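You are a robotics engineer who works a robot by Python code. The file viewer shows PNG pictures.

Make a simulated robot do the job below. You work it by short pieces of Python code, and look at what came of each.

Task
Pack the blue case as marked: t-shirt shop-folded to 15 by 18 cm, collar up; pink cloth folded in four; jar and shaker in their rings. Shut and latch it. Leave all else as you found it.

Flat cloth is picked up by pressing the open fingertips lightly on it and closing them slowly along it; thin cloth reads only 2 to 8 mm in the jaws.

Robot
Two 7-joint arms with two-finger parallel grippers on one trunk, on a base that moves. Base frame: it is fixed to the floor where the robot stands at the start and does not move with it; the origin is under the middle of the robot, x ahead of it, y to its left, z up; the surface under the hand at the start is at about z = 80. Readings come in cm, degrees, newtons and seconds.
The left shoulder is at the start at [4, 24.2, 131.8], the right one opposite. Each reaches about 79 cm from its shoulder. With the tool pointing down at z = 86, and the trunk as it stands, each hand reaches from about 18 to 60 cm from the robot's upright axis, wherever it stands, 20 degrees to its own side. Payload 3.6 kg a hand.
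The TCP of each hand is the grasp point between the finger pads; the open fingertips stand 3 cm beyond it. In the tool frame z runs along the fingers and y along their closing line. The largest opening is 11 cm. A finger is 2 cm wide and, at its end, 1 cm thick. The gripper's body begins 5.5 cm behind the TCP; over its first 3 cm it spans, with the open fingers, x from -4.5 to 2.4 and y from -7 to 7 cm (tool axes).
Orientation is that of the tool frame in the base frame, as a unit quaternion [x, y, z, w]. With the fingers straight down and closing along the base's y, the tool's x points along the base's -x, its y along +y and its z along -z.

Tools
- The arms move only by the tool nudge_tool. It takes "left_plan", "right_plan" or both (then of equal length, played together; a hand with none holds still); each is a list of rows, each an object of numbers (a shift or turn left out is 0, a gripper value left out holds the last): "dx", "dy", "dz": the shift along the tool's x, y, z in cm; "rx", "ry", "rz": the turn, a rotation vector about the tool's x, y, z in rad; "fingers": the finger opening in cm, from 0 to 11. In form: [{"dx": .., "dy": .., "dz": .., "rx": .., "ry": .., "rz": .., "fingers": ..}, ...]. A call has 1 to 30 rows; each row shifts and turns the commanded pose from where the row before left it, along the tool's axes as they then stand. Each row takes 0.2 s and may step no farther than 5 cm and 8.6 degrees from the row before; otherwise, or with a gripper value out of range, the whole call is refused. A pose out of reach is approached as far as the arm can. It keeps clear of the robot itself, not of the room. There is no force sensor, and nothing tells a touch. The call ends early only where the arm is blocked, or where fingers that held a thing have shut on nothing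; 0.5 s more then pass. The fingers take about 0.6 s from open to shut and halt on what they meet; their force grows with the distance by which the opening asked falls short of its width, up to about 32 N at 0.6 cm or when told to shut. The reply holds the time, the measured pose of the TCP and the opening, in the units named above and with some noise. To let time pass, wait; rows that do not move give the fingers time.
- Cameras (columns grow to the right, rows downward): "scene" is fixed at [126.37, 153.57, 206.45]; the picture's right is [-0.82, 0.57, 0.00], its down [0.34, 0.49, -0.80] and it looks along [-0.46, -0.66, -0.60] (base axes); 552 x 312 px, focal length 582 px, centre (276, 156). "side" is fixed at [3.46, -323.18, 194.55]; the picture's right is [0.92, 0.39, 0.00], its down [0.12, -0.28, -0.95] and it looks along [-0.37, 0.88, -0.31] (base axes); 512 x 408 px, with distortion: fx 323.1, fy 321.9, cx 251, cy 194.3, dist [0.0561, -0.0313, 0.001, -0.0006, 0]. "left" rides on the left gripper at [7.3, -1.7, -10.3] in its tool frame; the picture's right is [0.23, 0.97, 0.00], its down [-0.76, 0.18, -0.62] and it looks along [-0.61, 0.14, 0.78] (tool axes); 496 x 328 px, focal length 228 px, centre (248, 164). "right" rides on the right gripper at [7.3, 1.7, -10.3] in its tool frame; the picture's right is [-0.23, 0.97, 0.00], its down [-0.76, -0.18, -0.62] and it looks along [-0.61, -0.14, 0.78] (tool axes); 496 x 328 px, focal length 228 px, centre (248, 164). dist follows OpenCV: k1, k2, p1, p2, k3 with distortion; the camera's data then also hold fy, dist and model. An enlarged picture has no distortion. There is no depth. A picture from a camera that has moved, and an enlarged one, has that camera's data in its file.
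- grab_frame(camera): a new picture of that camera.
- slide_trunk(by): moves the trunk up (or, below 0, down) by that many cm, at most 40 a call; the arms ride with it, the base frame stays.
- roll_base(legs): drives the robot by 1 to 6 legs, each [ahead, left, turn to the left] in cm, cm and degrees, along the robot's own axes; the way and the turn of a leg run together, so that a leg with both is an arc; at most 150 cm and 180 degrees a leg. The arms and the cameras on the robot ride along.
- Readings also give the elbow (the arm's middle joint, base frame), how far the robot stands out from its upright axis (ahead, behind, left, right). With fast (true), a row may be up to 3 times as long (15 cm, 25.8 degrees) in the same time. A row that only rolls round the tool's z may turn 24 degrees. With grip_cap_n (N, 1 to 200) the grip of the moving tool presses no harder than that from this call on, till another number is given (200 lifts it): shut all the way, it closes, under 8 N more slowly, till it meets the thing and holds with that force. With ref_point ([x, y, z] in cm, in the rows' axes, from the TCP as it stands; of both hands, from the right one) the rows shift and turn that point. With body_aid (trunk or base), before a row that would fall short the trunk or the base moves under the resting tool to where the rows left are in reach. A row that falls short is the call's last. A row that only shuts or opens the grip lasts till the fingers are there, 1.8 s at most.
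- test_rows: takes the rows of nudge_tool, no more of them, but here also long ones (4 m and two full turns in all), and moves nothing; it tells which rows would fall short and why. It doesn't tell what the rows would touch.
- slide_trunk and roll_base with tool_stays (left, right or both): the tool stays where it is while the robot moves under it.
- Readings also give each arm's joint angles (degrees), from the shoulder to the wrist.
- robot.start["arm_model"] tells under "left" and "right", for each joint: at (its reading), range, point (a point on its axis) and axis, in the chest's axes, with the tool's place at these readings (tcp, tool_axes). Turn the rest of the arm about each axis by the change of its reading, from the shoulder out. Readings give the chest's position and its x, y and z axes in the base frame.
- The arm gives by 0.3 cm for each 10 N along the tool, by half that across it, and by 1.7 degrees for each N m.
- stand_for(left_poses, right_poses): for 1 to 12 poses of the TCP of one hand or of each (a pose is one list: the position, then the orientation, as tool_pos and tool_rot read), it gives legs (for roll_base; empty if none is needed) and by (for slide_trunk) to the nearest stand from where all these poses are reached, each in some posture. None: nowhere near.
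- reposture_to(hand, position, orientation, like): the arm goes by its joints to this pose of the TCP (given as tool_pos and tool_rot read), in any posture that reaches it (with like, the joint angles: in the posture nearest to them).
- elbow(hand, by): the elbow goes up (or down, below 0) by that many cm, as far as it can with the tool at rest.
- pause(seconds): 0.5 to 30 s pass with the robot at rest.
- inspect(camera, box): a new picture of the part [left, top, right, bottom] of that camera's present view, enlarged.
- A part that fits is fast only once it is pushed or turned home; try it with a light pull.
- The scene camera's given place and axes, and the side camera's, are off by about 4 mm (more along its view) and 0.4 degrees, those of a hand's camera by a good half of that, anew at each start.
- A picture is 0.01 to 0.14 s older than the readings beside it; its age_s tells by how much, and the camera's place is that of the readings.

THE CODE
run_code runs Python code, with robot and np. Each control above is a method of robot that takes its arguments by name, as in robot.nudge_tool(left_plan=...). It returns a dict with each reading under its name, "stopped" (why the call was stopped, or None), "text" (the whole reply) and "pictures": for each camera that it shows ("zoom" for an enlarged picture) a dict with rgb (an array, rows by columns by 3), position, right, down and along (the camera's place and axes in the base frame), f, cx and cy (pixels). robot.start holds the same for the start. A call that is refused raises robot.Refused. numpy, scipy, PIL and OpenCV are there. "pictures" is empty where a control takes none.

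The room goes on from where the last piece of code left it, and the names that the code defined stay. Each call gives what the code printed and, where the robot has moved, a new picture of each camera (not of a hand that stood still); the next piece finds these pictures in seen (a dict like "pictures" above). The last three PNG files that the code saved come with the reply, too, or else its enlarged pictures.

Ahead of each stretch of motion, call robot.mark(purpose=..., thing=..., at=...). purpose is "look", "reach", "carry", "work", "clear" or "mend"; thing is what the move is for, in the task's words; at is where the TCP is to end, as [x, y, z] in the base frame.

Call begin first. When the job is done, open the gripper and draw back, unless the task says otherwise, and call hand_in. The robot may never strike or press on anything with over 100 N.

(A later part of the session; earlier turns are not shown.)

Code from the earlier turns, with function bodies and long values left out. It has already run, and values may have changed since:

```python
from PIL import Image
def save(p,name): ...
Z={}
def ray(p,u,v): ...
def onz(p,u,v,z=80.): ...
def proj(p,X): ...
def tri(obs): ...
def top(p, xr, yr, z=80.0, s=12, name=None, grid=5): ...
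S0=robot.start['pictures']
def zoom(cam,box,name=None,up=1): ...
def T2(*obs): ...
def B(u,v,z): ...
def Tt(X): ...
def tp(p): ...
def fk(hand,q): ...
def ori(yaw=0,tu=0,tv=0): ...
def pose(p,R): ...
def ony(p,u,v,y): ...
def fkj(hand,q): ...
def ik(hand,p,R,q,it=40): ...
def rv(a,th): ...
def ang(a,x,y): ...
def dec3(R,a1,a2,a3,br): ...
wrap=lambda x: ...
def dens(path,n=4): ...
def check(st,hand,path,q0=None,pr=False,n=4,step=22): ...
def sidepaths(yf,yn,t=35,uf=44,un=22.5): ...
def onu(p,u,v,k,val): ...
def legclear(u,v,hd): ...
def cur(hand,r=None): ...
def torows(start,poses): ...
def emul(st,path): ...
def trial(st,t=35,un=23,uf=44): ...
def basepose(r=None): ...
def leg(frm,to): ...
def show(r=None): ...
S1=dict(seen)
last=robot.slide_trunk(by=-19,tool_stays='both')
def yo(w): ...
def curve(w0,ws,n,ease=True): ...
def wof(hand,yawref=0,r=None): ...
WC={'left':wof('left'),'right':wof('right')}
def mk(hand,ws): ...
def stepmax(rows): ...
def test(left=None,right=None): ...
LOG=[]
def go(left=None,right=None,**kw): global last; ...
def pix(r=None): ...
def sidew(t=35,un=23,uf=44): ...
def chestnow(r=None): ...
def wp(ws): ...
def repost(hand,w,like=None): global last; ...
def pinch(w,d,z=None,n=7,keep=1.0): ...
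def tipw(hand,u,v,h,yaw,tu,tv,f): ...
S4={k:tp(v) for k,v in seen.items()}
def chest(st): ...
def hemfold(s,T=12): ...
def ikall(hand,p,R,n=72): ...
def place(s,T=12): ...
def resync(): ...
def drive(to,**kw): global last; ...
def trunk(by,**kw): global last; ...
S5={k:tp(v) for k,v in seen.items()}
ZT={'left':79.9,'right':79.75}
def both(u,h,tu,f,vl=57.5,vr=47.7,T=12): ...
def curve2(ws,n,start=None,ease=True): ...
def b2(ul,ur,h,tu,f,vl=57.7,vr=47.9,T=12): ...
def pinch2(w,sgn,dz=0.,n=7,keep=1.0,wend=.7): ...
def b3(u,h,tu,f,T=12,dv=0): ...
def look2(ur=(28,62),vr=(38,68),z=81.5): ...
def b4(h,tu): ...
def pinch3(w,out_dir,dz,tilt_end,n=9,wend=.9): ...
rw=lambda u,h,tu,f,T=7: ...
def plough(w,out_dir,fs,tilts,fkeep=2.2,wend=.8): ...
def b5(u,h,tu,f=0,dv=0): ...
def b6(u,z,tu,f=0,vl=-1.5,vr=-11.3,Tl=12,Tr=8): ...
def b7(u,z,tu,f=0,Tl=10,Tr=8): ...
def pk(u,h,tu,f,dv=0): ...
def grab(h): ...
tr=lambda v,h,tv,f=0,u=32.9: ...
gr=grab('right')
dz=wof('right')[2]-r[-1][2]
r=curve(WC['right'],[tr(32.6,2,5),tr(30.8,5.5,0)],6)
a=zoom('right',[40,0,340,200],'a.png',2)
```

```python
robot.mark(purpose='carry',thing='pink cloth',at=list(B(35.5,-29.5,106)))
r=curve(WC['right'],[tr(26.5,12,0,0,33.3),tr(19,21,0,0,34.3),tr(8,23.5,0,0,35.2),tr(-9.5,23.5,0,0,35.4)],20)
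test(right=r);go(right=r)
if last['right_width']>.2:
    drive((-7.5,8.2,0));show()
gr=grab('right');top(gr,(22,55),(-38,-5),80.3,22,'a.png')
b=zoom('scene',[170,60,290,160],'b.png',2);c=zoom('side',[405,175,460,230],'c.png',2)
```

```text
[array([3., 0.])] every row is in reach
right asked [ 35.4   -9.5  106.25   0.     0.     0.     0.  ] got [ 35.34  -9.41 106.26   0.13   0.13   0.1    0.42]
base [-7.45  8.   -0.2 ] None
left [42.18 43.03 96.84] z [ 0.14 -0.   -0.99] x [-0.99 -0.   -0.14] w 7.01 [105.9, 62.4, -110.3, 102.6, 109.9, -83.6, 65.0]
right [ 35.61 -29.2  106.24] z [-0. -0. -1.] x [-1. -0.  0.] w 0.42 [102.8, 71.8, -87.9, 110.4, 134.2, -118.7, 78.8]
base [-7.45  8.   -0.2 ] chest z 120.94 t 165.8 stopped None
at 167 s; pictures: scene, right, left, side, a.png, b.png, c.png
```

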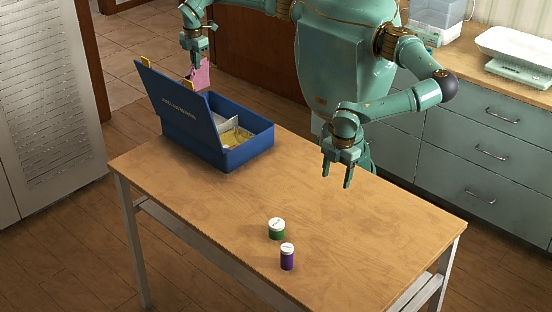

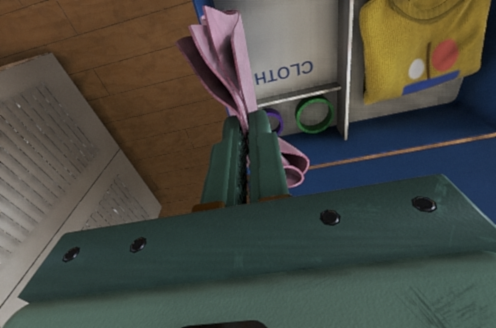

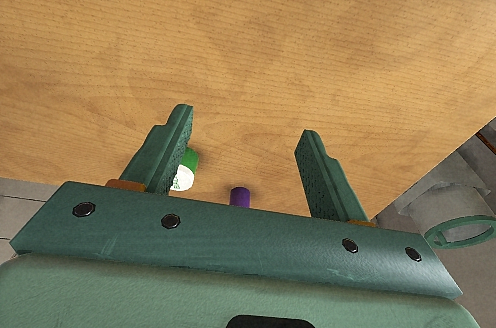

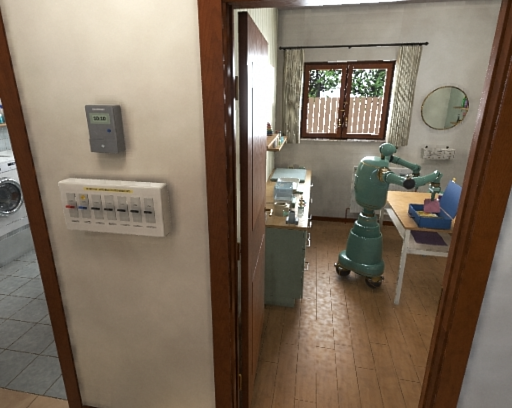

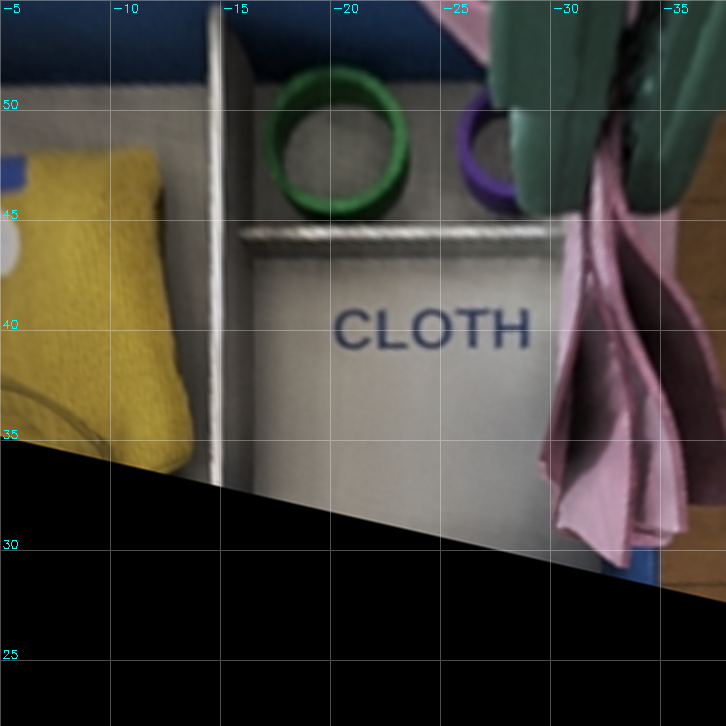

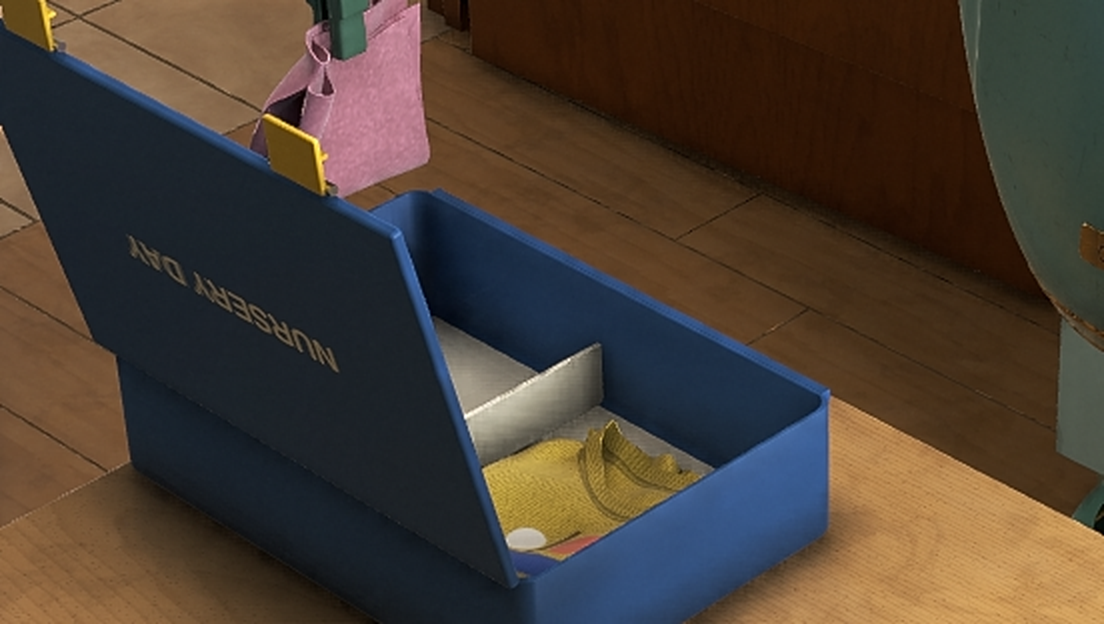

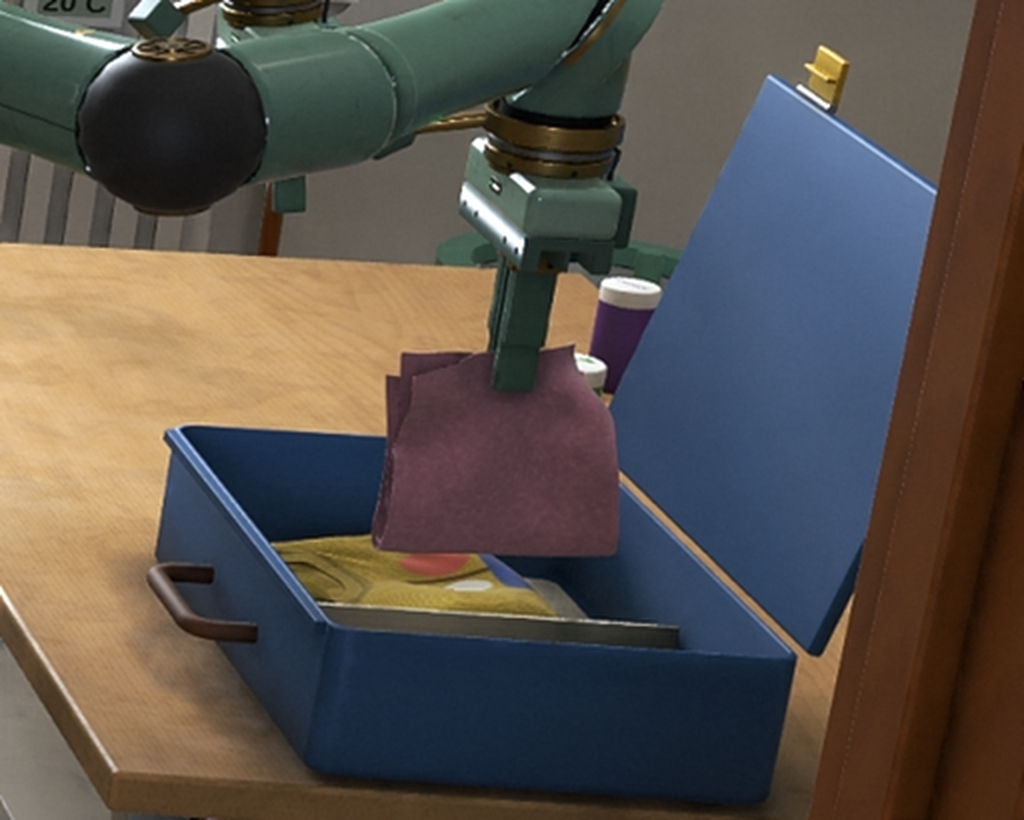

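```python
zr=tp(zoom('right',[150,0,350,200],'a.png',2));S8=gr
print('near bottom',tri([(tp(b),428/2,162/2),(tp(c),375/2,548/2)]))
print('far bottom',onu(tp(c),617/2,555/2,1,-31.5),'tip',onu(tp(c),512/2,390/2,1,-30.3),'front wall',onu(tp(c),330/2,627/2,1,-32.4))
# ring tops from two right-camera views and the left-camera view at the shirt's placing
for z in(82,82.5,83,83.5):
    ims=[top(p,(42,54),(-33,-15),z,20) for p in(tp(Z['caseR']),zr)]
    Image.fromarray(np.concatenate(ims,1)).save('r%d.png'%(z*10))
Image.fromarray(np.concatenate([np.array(Image.open('r%d.png'%(z*10))) for z in(82,82.5,83,83.5)],0)).save('b.png')
zr=zoom('right',[150,0,350,200],'c.png',2)
```

```text
near bottom (array([ 30.32, -28.46,  94.26]), [array([-4.6,  2.4]), array([-5.3, -3. ])])
far bottom [ 42.67 -31.5   95.52] tip [ 36.08 -30.3  104.64] front wall [ 27.98 -32.4   90.31]
at 168 s; pictures: r835.png, b.png, c.png
```

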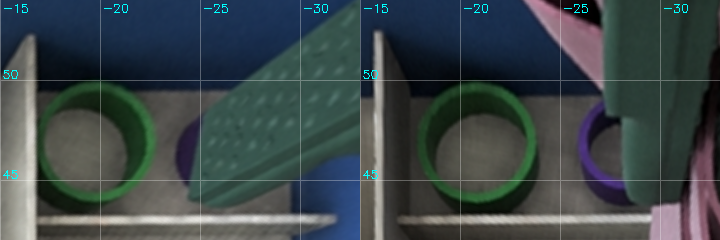

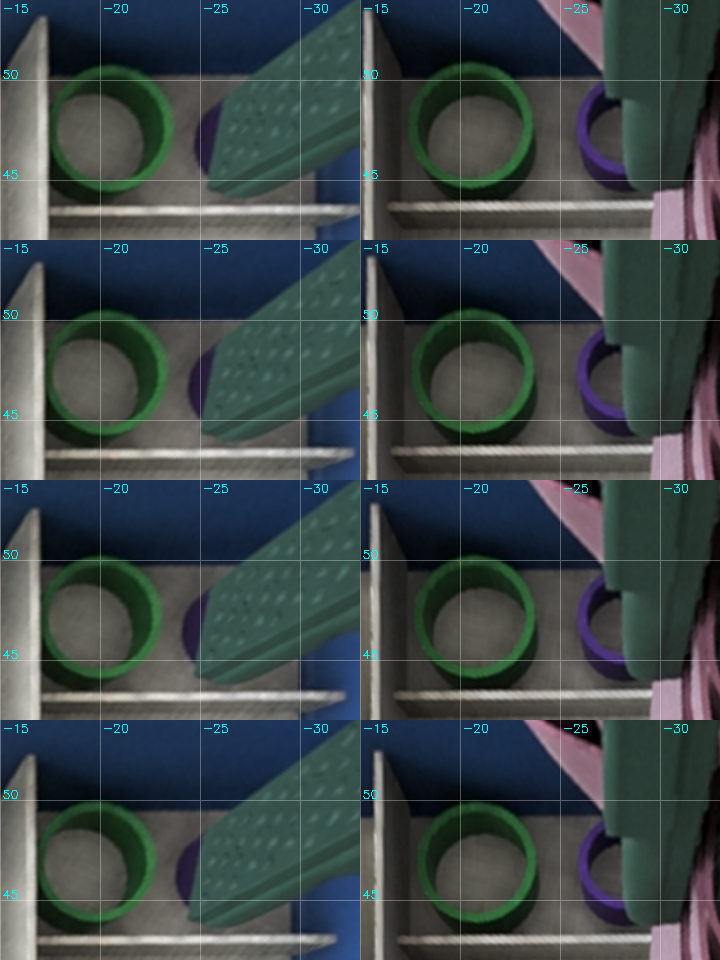

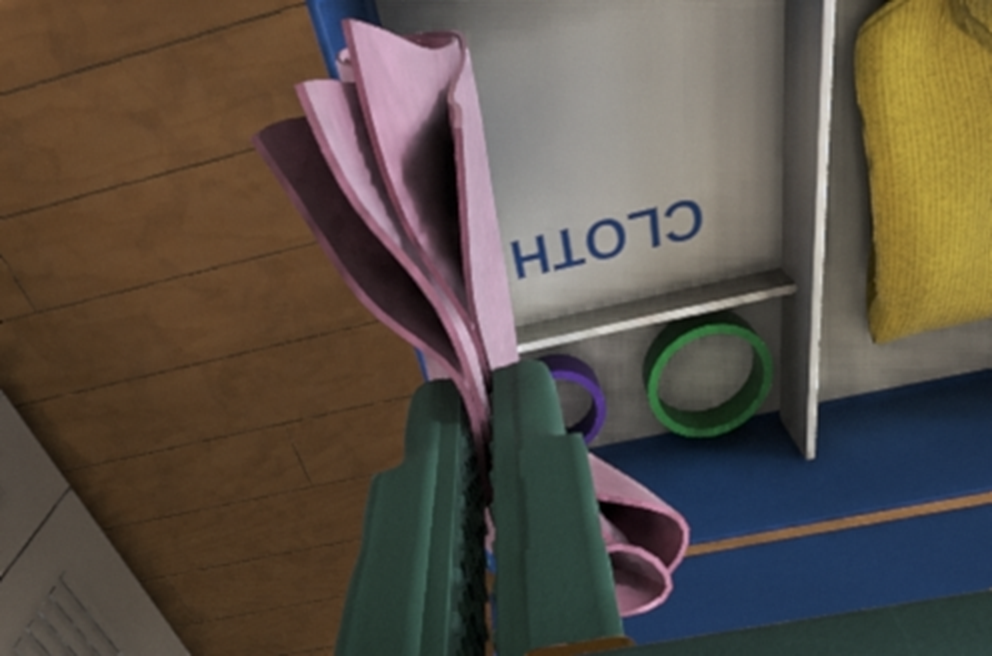

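```python
tz=lambda v,z,tv,f=0,u=35.2: tipw('right',u,v,z-ZT['right'],0,0,tv,f)
robot.mark(purpose='carry',thing='pink cloth',at=list(B(35.2,-19.7,84.6)))
r=curve(WC['right'],[tz(-28.6,98.5,2),tz(-29.2,92,3),tz(-28.8,89.8,4),tz(-26.3,88.5,6),tz(-22.8,85.6,10),tz(-20.4,81.7,12)],19)
test(right=r);go(right=r)
gr=grab('right');top(gr,(22,55),(-38,-5),81,22,'a.png')
b=zoom('scene',[190,85,280,150],'b.png',2)
```

```text
[array([1.7, 1.4])] every row is in reach
right asked [ 35.2  -19.78  84.63   0.     0.    12.     0.  ] got [ 35.17 -19.7   84.72   0.21  -0.19  11.79   0.42]
at 172 s; pictures: scene, right, side, a.png, b.png
```

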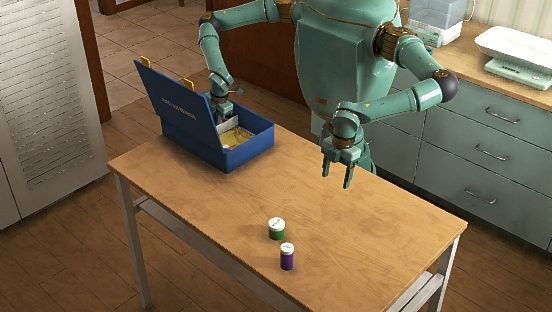

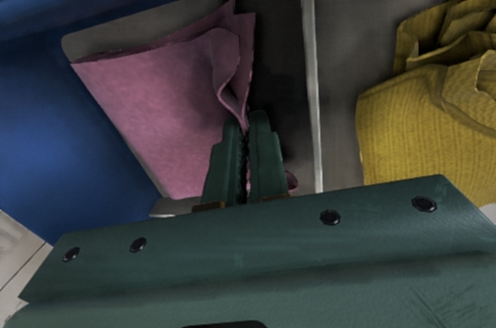

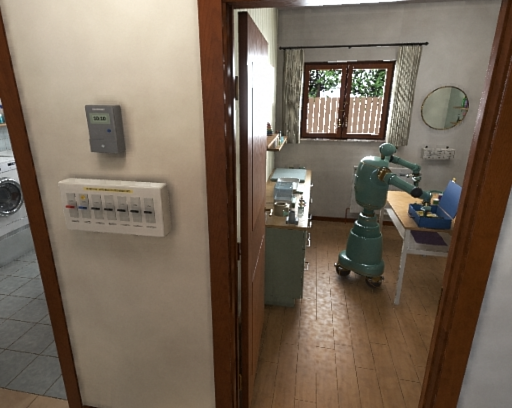

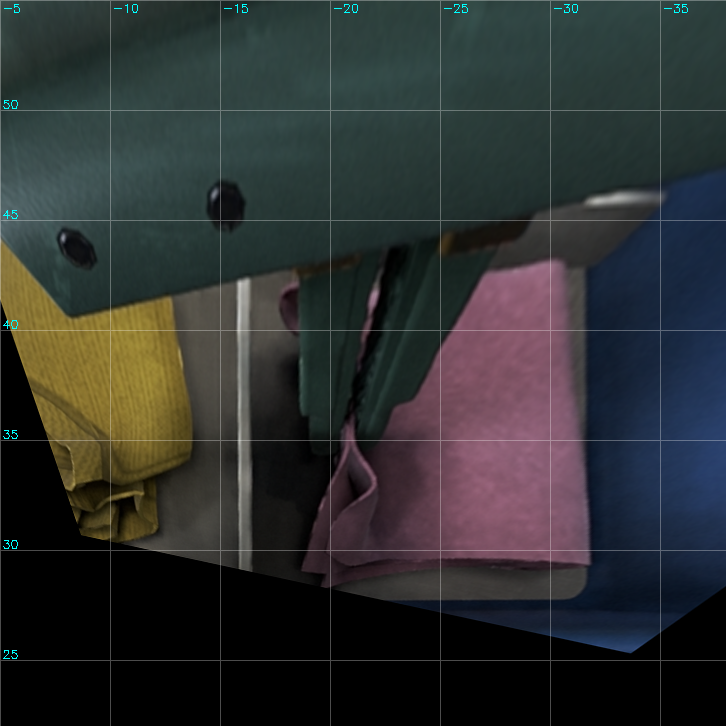

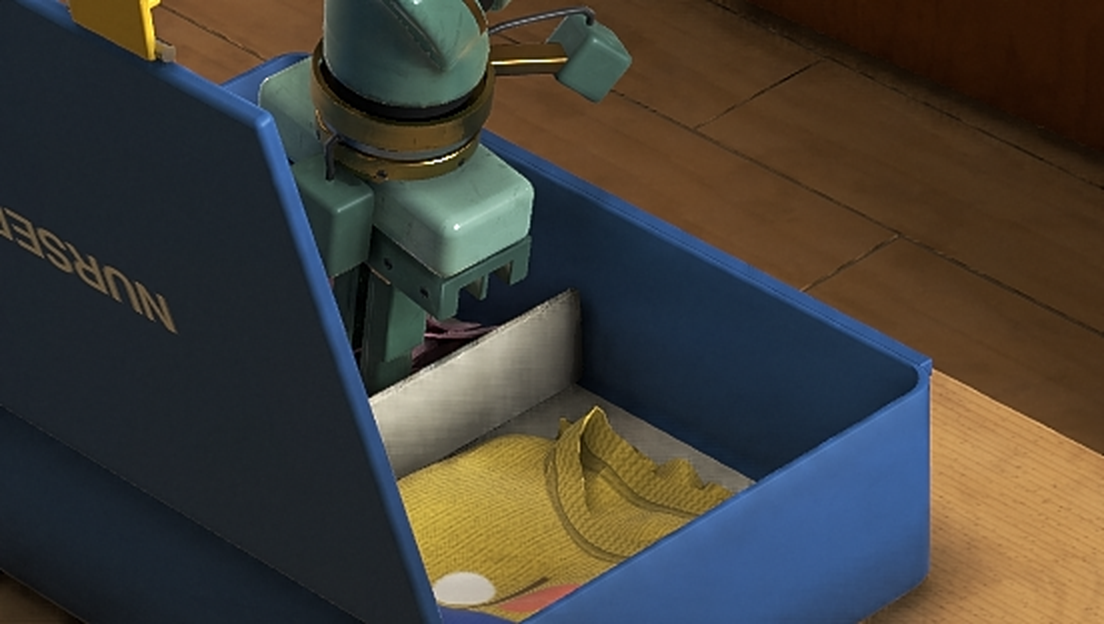

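```python
robot.mark(purpose='clear',thing='pink cloth',at=list(B(36,-21,98)))
r=[tz(-20.3,81.7,10,1.3),tz(-20.1,81.75,7,2.1),tz(-19.9,82.2,4,2.1),tz(-19.75,83,2,2.1),tz(-19.7,84.3,2,2.1)]
r+=curve(r[-1],[tz(-20,89,0,3),tz(-21,96,0,7,37)],6)
go(right=r)
gr=grab('right');S9=gr;top(gr,(22,55),(-38,5),81,20,'a.png')
zr=tp(zoom('right',[110,0,370,190],'b.png',2))
b=zoom('scene',[190,85,280,150],'c.png',2)
```

```text
right asked [ 37. -21.  99.   0.   0.   0.   7.] got [ 36.94 -20.87  99.07   0.13  -0.23   0.02   7.03]
at 175 s; pictures: scene, right, side, a.png, b.png, c.png
```

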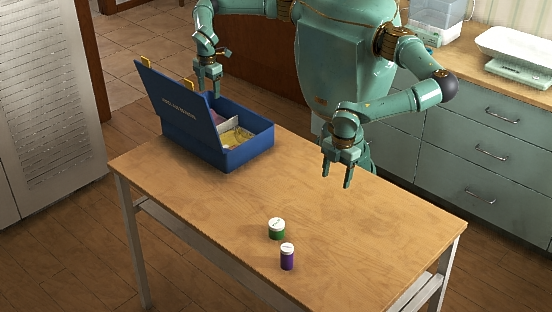

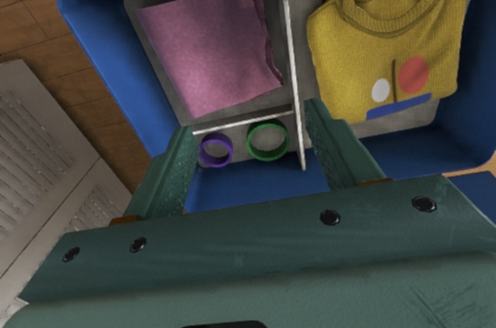

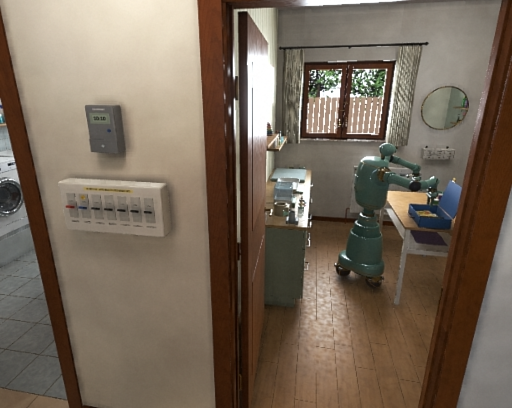

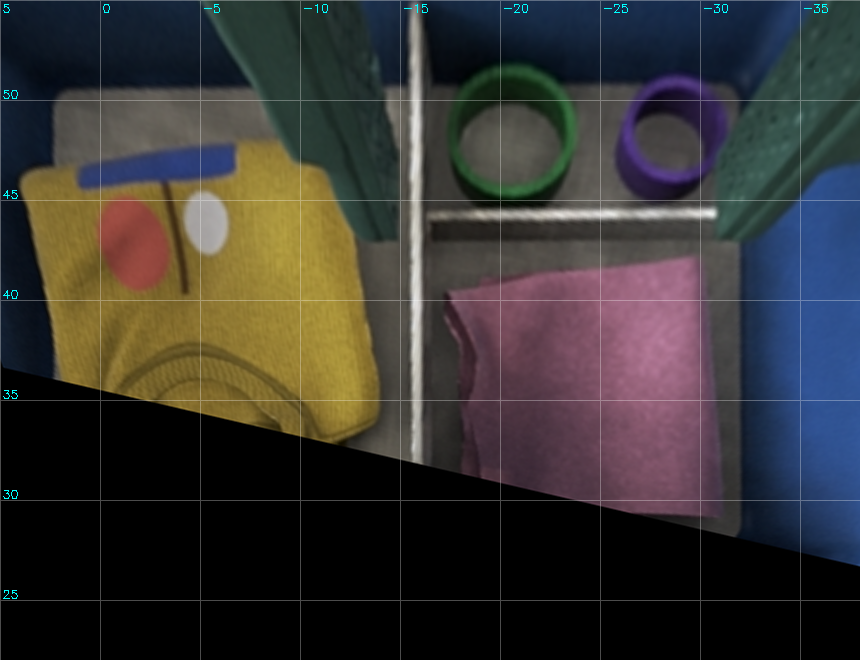

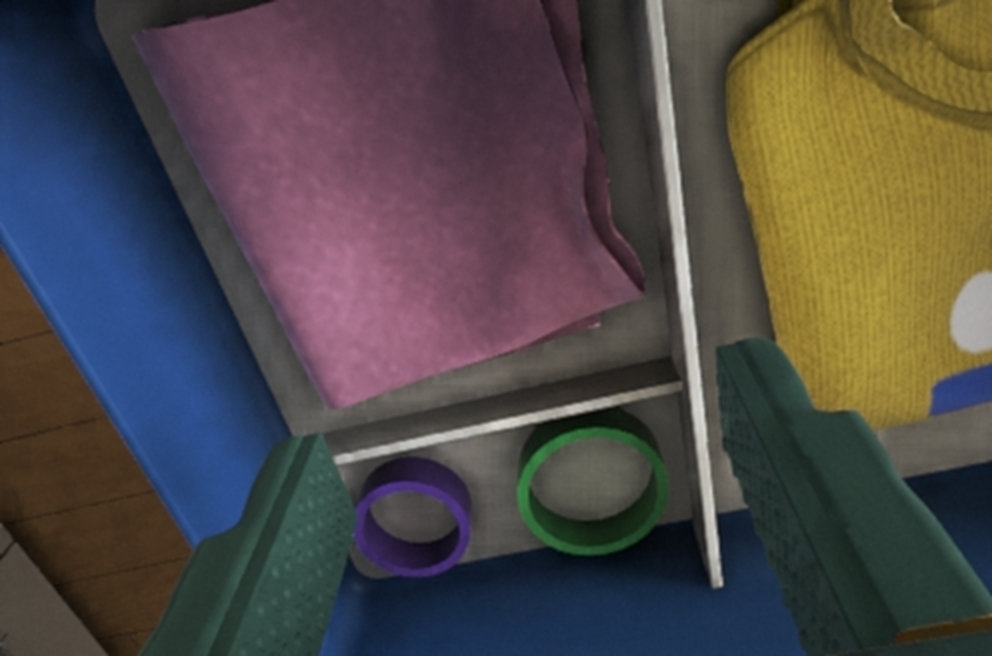

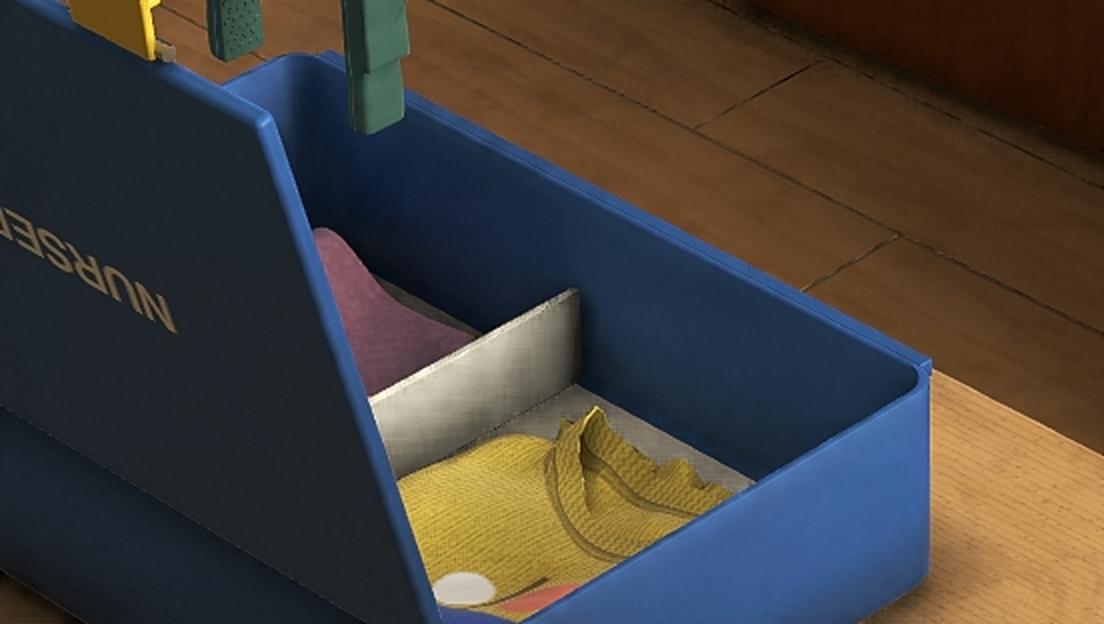

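```python
ims=[np.concatenate([top(p,(43,52),(-33,-16),z,30,grid=1) for p in(zr,S8)],1) for z in(82,82.6)]
Image.fromarray(np.concatenate(ims,0)).save('a.png')
zj=tp(zoom('scene',[245,212,320,274],'b.png',2))
views=[zj,S5['right'],S4['right'],S1 and tp(S1['right']),grab('left')]
Image.fromarray(np.concatenate([np.concatenate([top(p,(56,66),(31,41),85.6,22,grid=1) for p in views],1),np.concatenate([top(p,(64,74),(42,52),88.4,22,grid=1) for p in views],1)],0)).save('c.png')
```

```text
at 175 s; pictures: a.png, b.png, c.png
```

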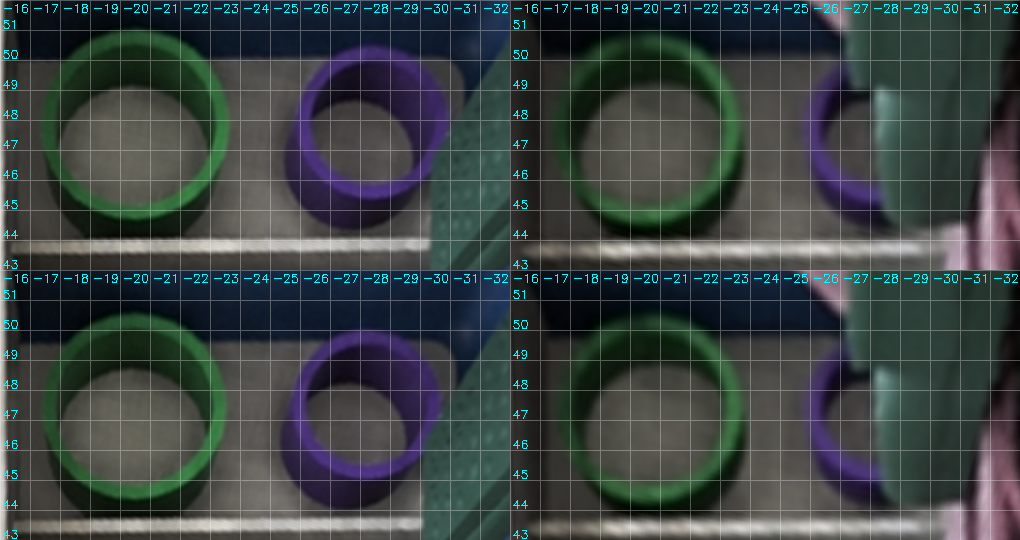

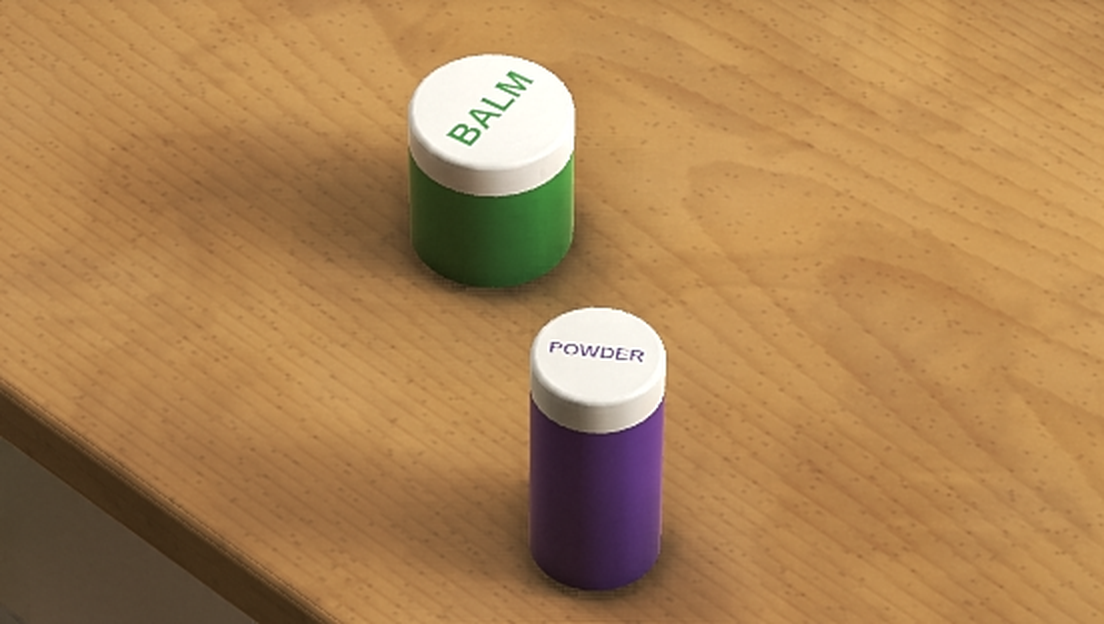

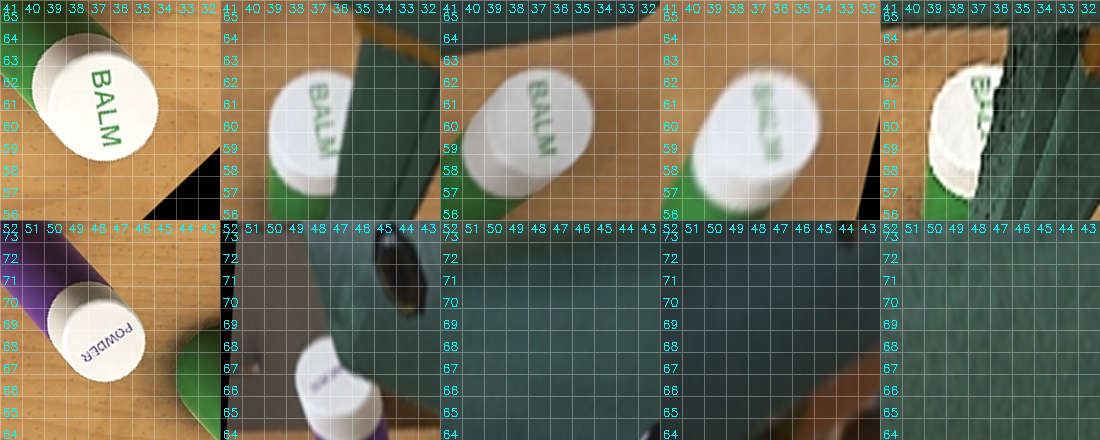

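```python
def gw(hand,u,v,z,tu,f,yaw=0,tv=0):
    "finger axis passes (u,v,z) 1.1 cm behind the tips"
    R=ori(yaw,tu,tv);return [*(np.array([u,v,z])-1.9*R[:,2]),yaw,tu,tv,f]
for st in[(-2.5,33,0,-11),(-2.5,36,0,-11),(-3.5,35,0,-11)]:
    print(st,check(st,'right',wp([gw('right',56,36.3,92,-25,7),gw('right',60.9,36.3,84,-25,7),gw('right',50,25,98,-25,7)])),
      check(st,'left',wp([gw('left',63,47.3,95,-25,7),gw('left',68.3,47.3,87,-25,7),gw('left',55,52,98,-25,7)])),legclear(*st[:3]))
robot.mark(purpose='reach',thing='jar',at=list(B(57,36.3,92)))
drive((-2.8,35,0))
r=curve(WC['right'],[gw('right',50,26,95,-15,7),gw('right',58,36.3,90.5,-25,7)],12)
l=curve(WC['left'],[gw('left',52,60,95,-25,6)],12)
test(l+[l[-1]]*2,r+[gw('right',60.9,36.3,84,-25,7),gw('right',52,25,97,-25,7)])
test(left=[gw('left',64,47.3,94,-25,6),gw('left',68.3,47.3,87,-25,6)])
```

```text
(-2.5, 33, 0, -11) -195 35.1 15.205198082773332
(-2.5, 36, 0, -11) 22.8 30.3 12.510807166688366
(-3.5, 35, 0, -11) -195 -195 13.865202592511704
base [-2.85 35.27  0.3 ] None
[array([1.1, 1.6]), array([19.4,  2.4])] every row is in reach
[array([28.4, 16.9])] every row is in reach
at 177 s; pictures: scene, right, left, side
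```

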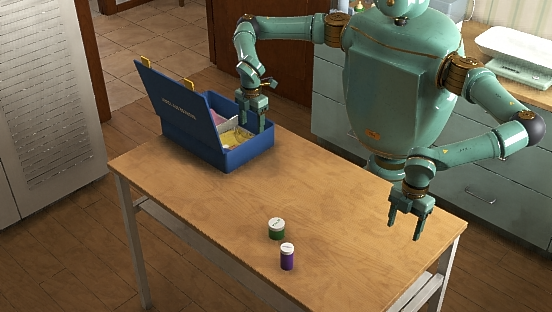

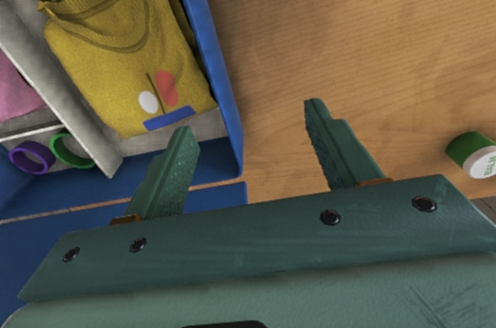

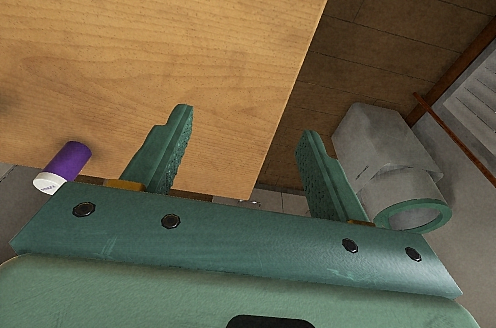

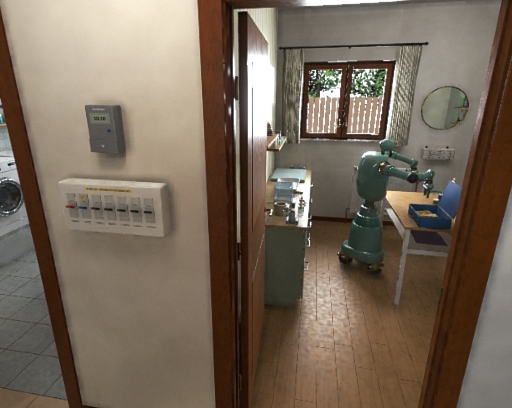

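```python
Sx=grab('right');Sl=grab('left')
go(l,r)
gr=tp(zoom('right',[140,40,360,190],'a.png',2));gl=grab('left')
Image.fromarray(np.concatenate([np.concatenate([top(p,(56,66),(31,41),85.2,30,grid=1) for p in(gr,Sx,S4['right'])],1),np.concatenate([top(p,(63,73),(42,52),88.2,30,grid=1) for p in(gl,Sl,zj)],1)],0)).save('c.png')
```

```text
left asked [ 51.2   60.    96.72   0.   -25.     0.     6.  ] got [ 51.21  59.93  96.75  -0.16 -24.97   0.06   6.12]
right asked [ 57.2   36.3   92.22   0.   -25.     0.     7.  ] got [ 57.11  36.3   92.3    0.08 -24.87  -0.12   7.03]
at 180 s; pictures: scene, right, left, side, a.png, c.png
```

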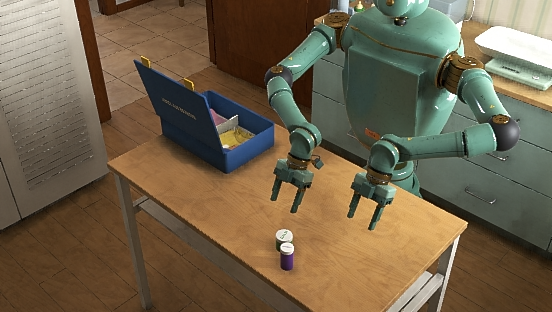

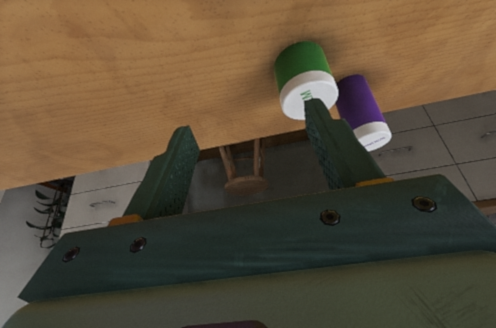

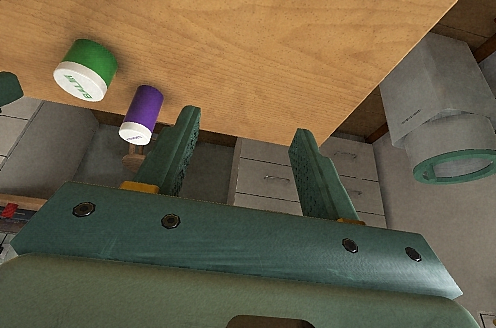

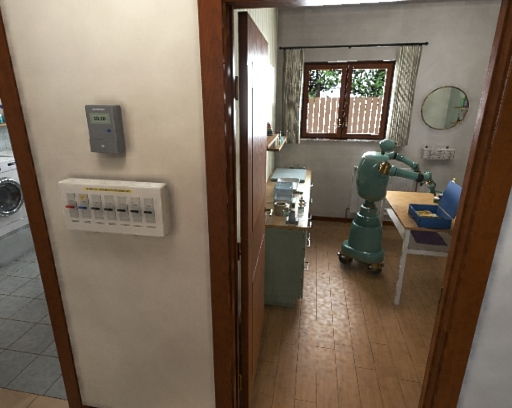

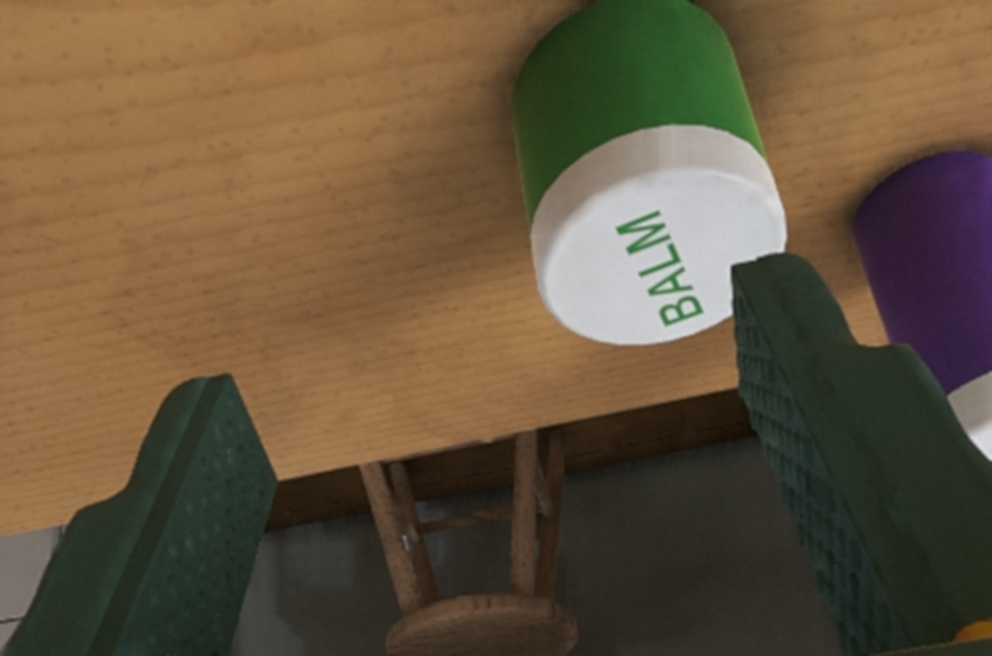

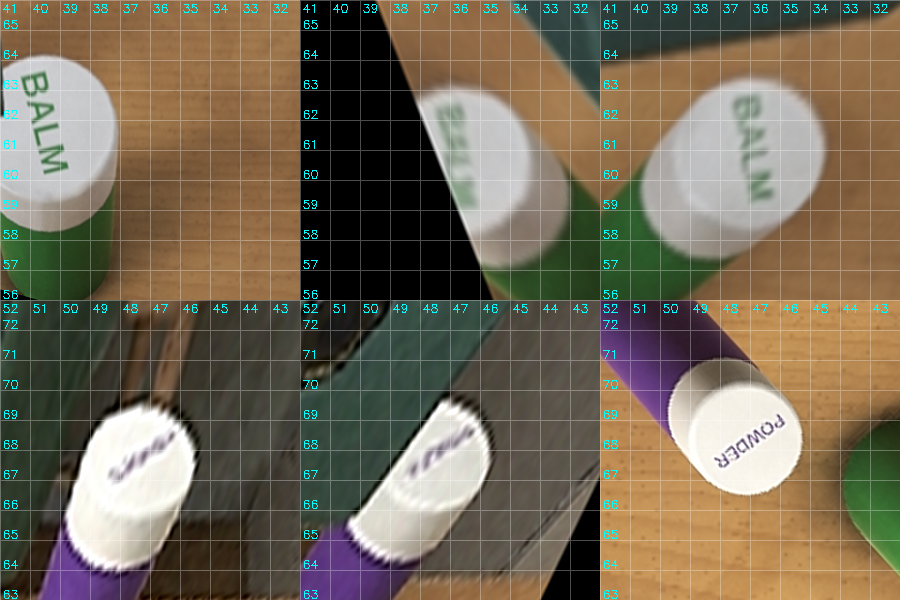

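```python
print(LOG[-1]['text'][:900])
zj2=tp(zoom('scene',[245,212,320,274],'a.png',2))
gr=grab('right');gl=grab('left')
Image.fromarray(np.concatenate([np.concatenate([top(p,(57,67),(35,45),85.2,30,grid=1) for p in(gr,gl,zj2)],1),np.concatenate([top(p,(63,73),(42,52),87.9,30,grid=1) for p in(gr,gl,zj2)],1)],0)).save('b.png')
s_now=robot.grab_frame(camera='scene')['pictures']['scene']
d=abs(np.asarray(s_now['rgb']).astype(int)-np.asarray(S0['scene']['rgb']).astype(int)).astype('uint8')
Image.fromarray(d).resize((1104,624)).save('c.png')
test(right=[gw('right',61.7,39.7,88,-25,7),gw('right',61.7,39.7,84,-25,7)])
test(right=[gw('right',61.7,39.7,88,-30,7),gw('right',61.7,39.7,84,-30,7)])
```

```text
clock: 180.3
left_tool_pos: [37.87, 69.14, 96.75]
left_tool_rot: [-0.099, 0.971, 0.022, 0.215]
left_width: 6.12
left_joint angles: [101.3, 50.5, -107.6, 107.7, 85.4, -74.4, 85.9]
left_elbow: [8.2, 85.09, 121.4]
right_tool_pos: [48.48, 47.21, 92.3]
right_tool_rot: [-0.101, 0.971, 0.023, 0.214]
right_width: 7.03
right_joint angles: [83.9, 4.0, -90.4, 67.5, 80.3, -87.5, 94.6]
right_elbow: [31.1, 18.5, 113.42]
left joints allow a turn about the tool's z of: [260.0, -80.0]
right joints allow a turn about the tool's z of: [80.0, -260.0]
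trunk travel left (down, up): [-32.3, 44.0]
robot x, y, heading: [-10.0, 33.89, 12.1]
stands out: [62.0, 32.0, 54.0, 30.0]
chest position: [-5.51, 34.66, 120.92]
chest axes: [[0.9699, 0.2068, -0.1284], [-0.2085, 0.978, -0.0002], [0.1255, 0.0269, 0.9917]]
[array([5.6, 0. ])] every row is in reach
[array([5.6, 5. ])] every row is in reach
at 180 s; pictures: scene, side, a.png, b.png, c.png
```

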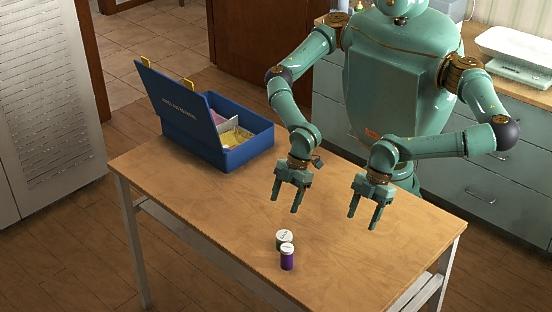

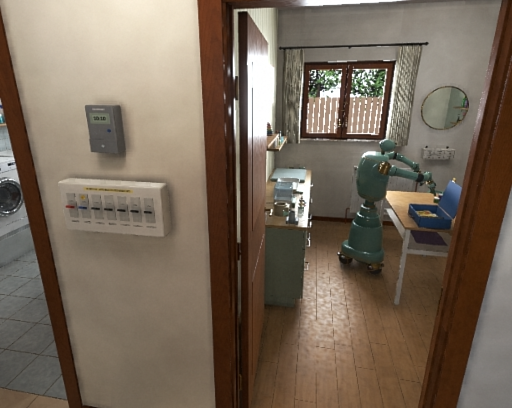

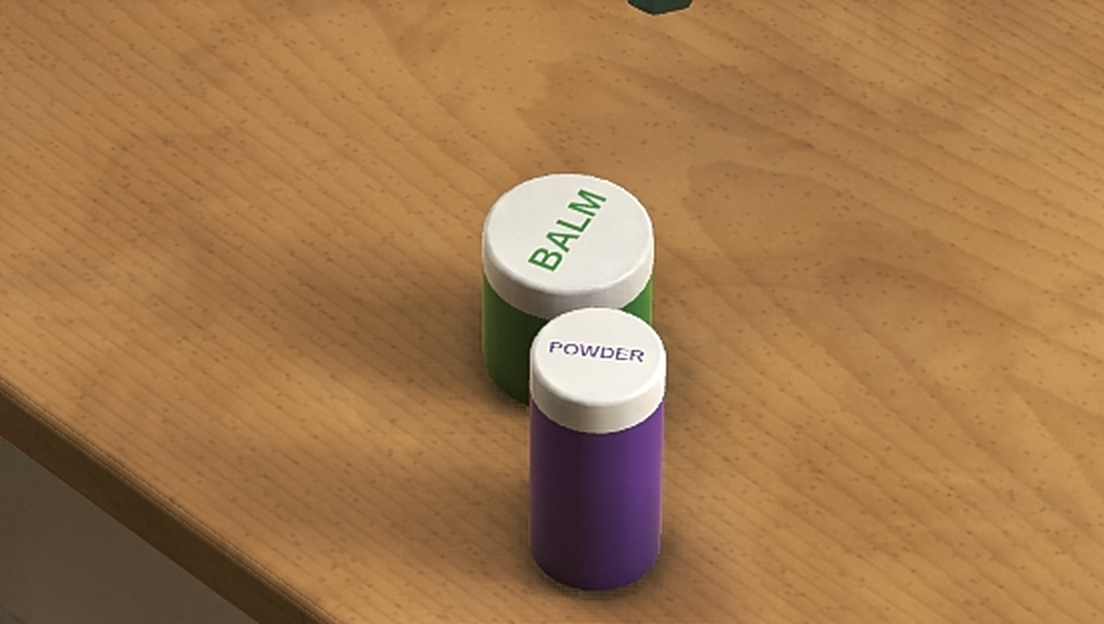

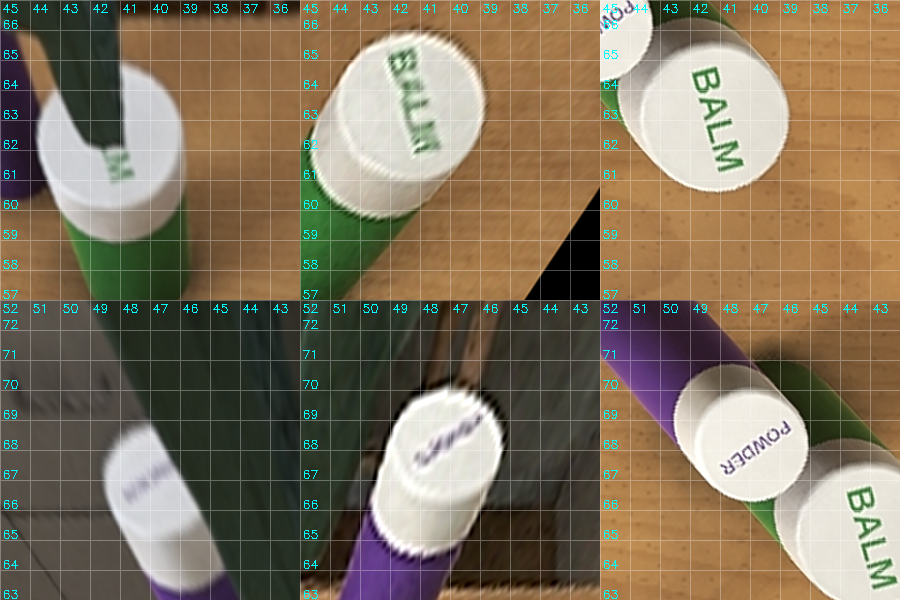

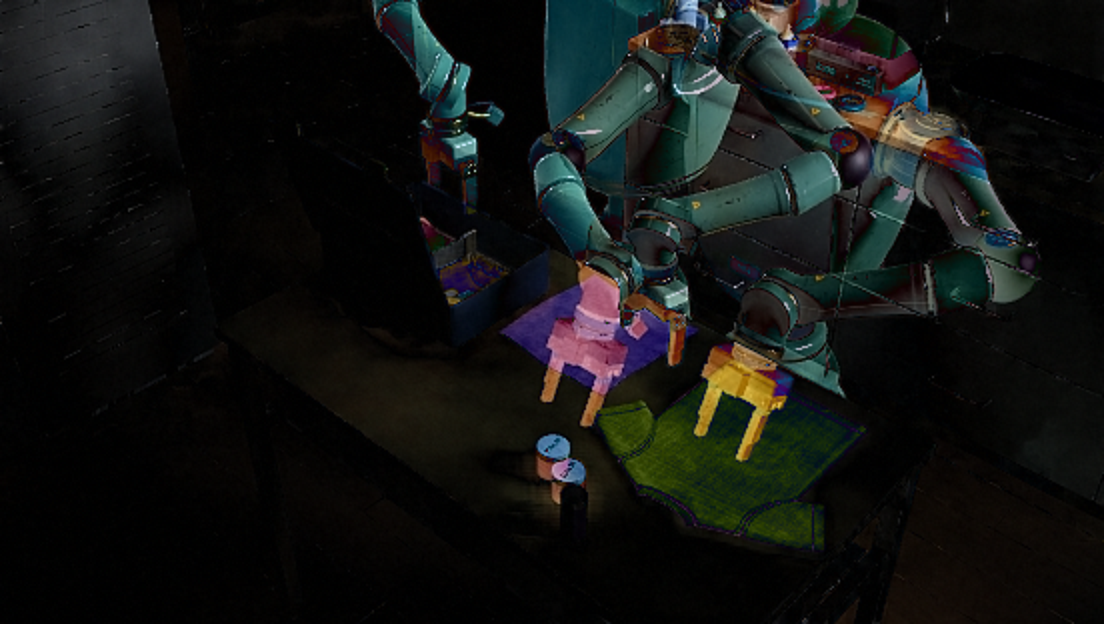

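```python
zj3=tp(zoom('scene',[245,212,320,274]))
print('change',abs(np.asarray(zj3['rgb']).astype(float)-np.asarray(zj2['rgb'])).mean(), robot.grab_frame(camera='right')['text'][:60])
gr=tp(zoom('right',[230,20,420,160],'a.png',2))
Image.fromarray(np.concatenate([top(gr,(56,68),(36,46),z,36,grid=1) for z in(79.7,85.0)],1)).save('b.png')
for t in(-25,-30,-33): test(right=[gw('right',61.5,41.3,88,t,6.6),gw('right',62.8,41.3,84,t,6.6)])
```

```text
change 0.7959633965068748 taken
[array([6.6, 0. ])] right hand would fall short: row 2 (row 2: joint 2 at its end (1 is at the shoulder); short by 1.6 cm and 0.0 degrees; the last pose is in reach with the trunk moved by -15.0 cm; with body_aid the robot looks for a place from which the rows are in reach)
[array([6.5, 5. ])] every row is in reach
[array([6.5, 8. ])] every row is in reach
at 180 s; pictures: scene, side, a.png, b.png
```

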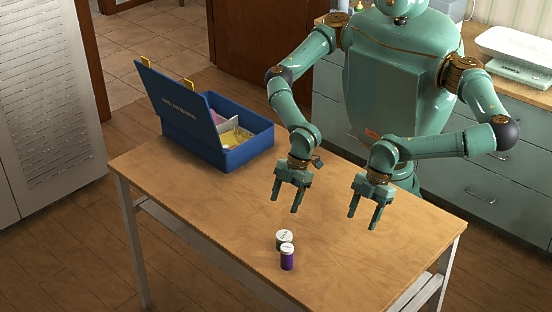

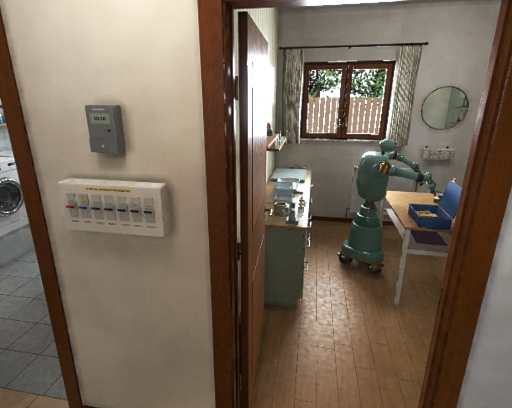

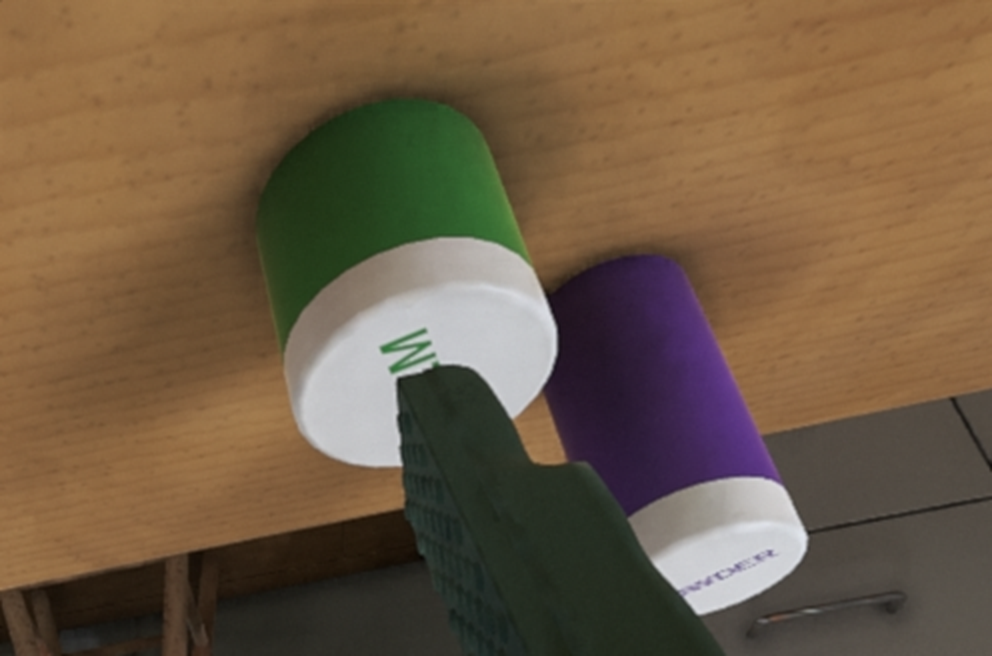

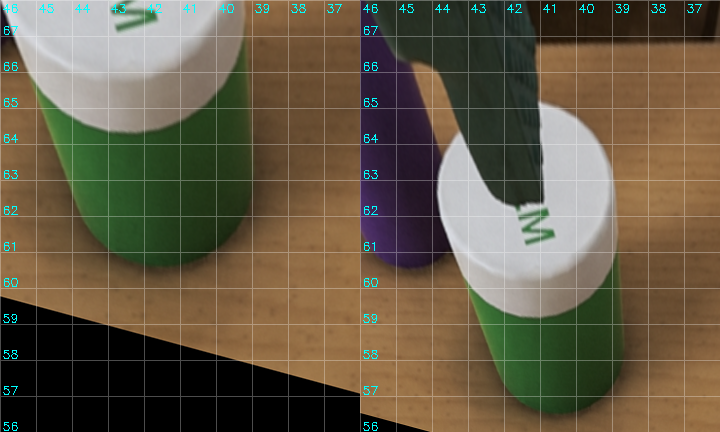

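```python
robot.mark(purpose='reach',thing='jar',at=list(B(62,41.45,85.6)))
r=curve(WC['right'],[gw('right',60.3,41.2,88.6,-30,7),gw('right',61.7,41.45,86.3,-30,7)],6)
go(right=r)
gr=grab('right');top(gr,(56,68),(36,46),84.9,40,'b.png',grid=1)
```

```text
right asked [ 60.75  41.45  87.95   0.   -30.     0.     7.  ] got [ 60.75  41.43  88.06  -0.04 -29.97  -0.27   7.03]
at 183 s; pictures: scene, right, side, b.png
```

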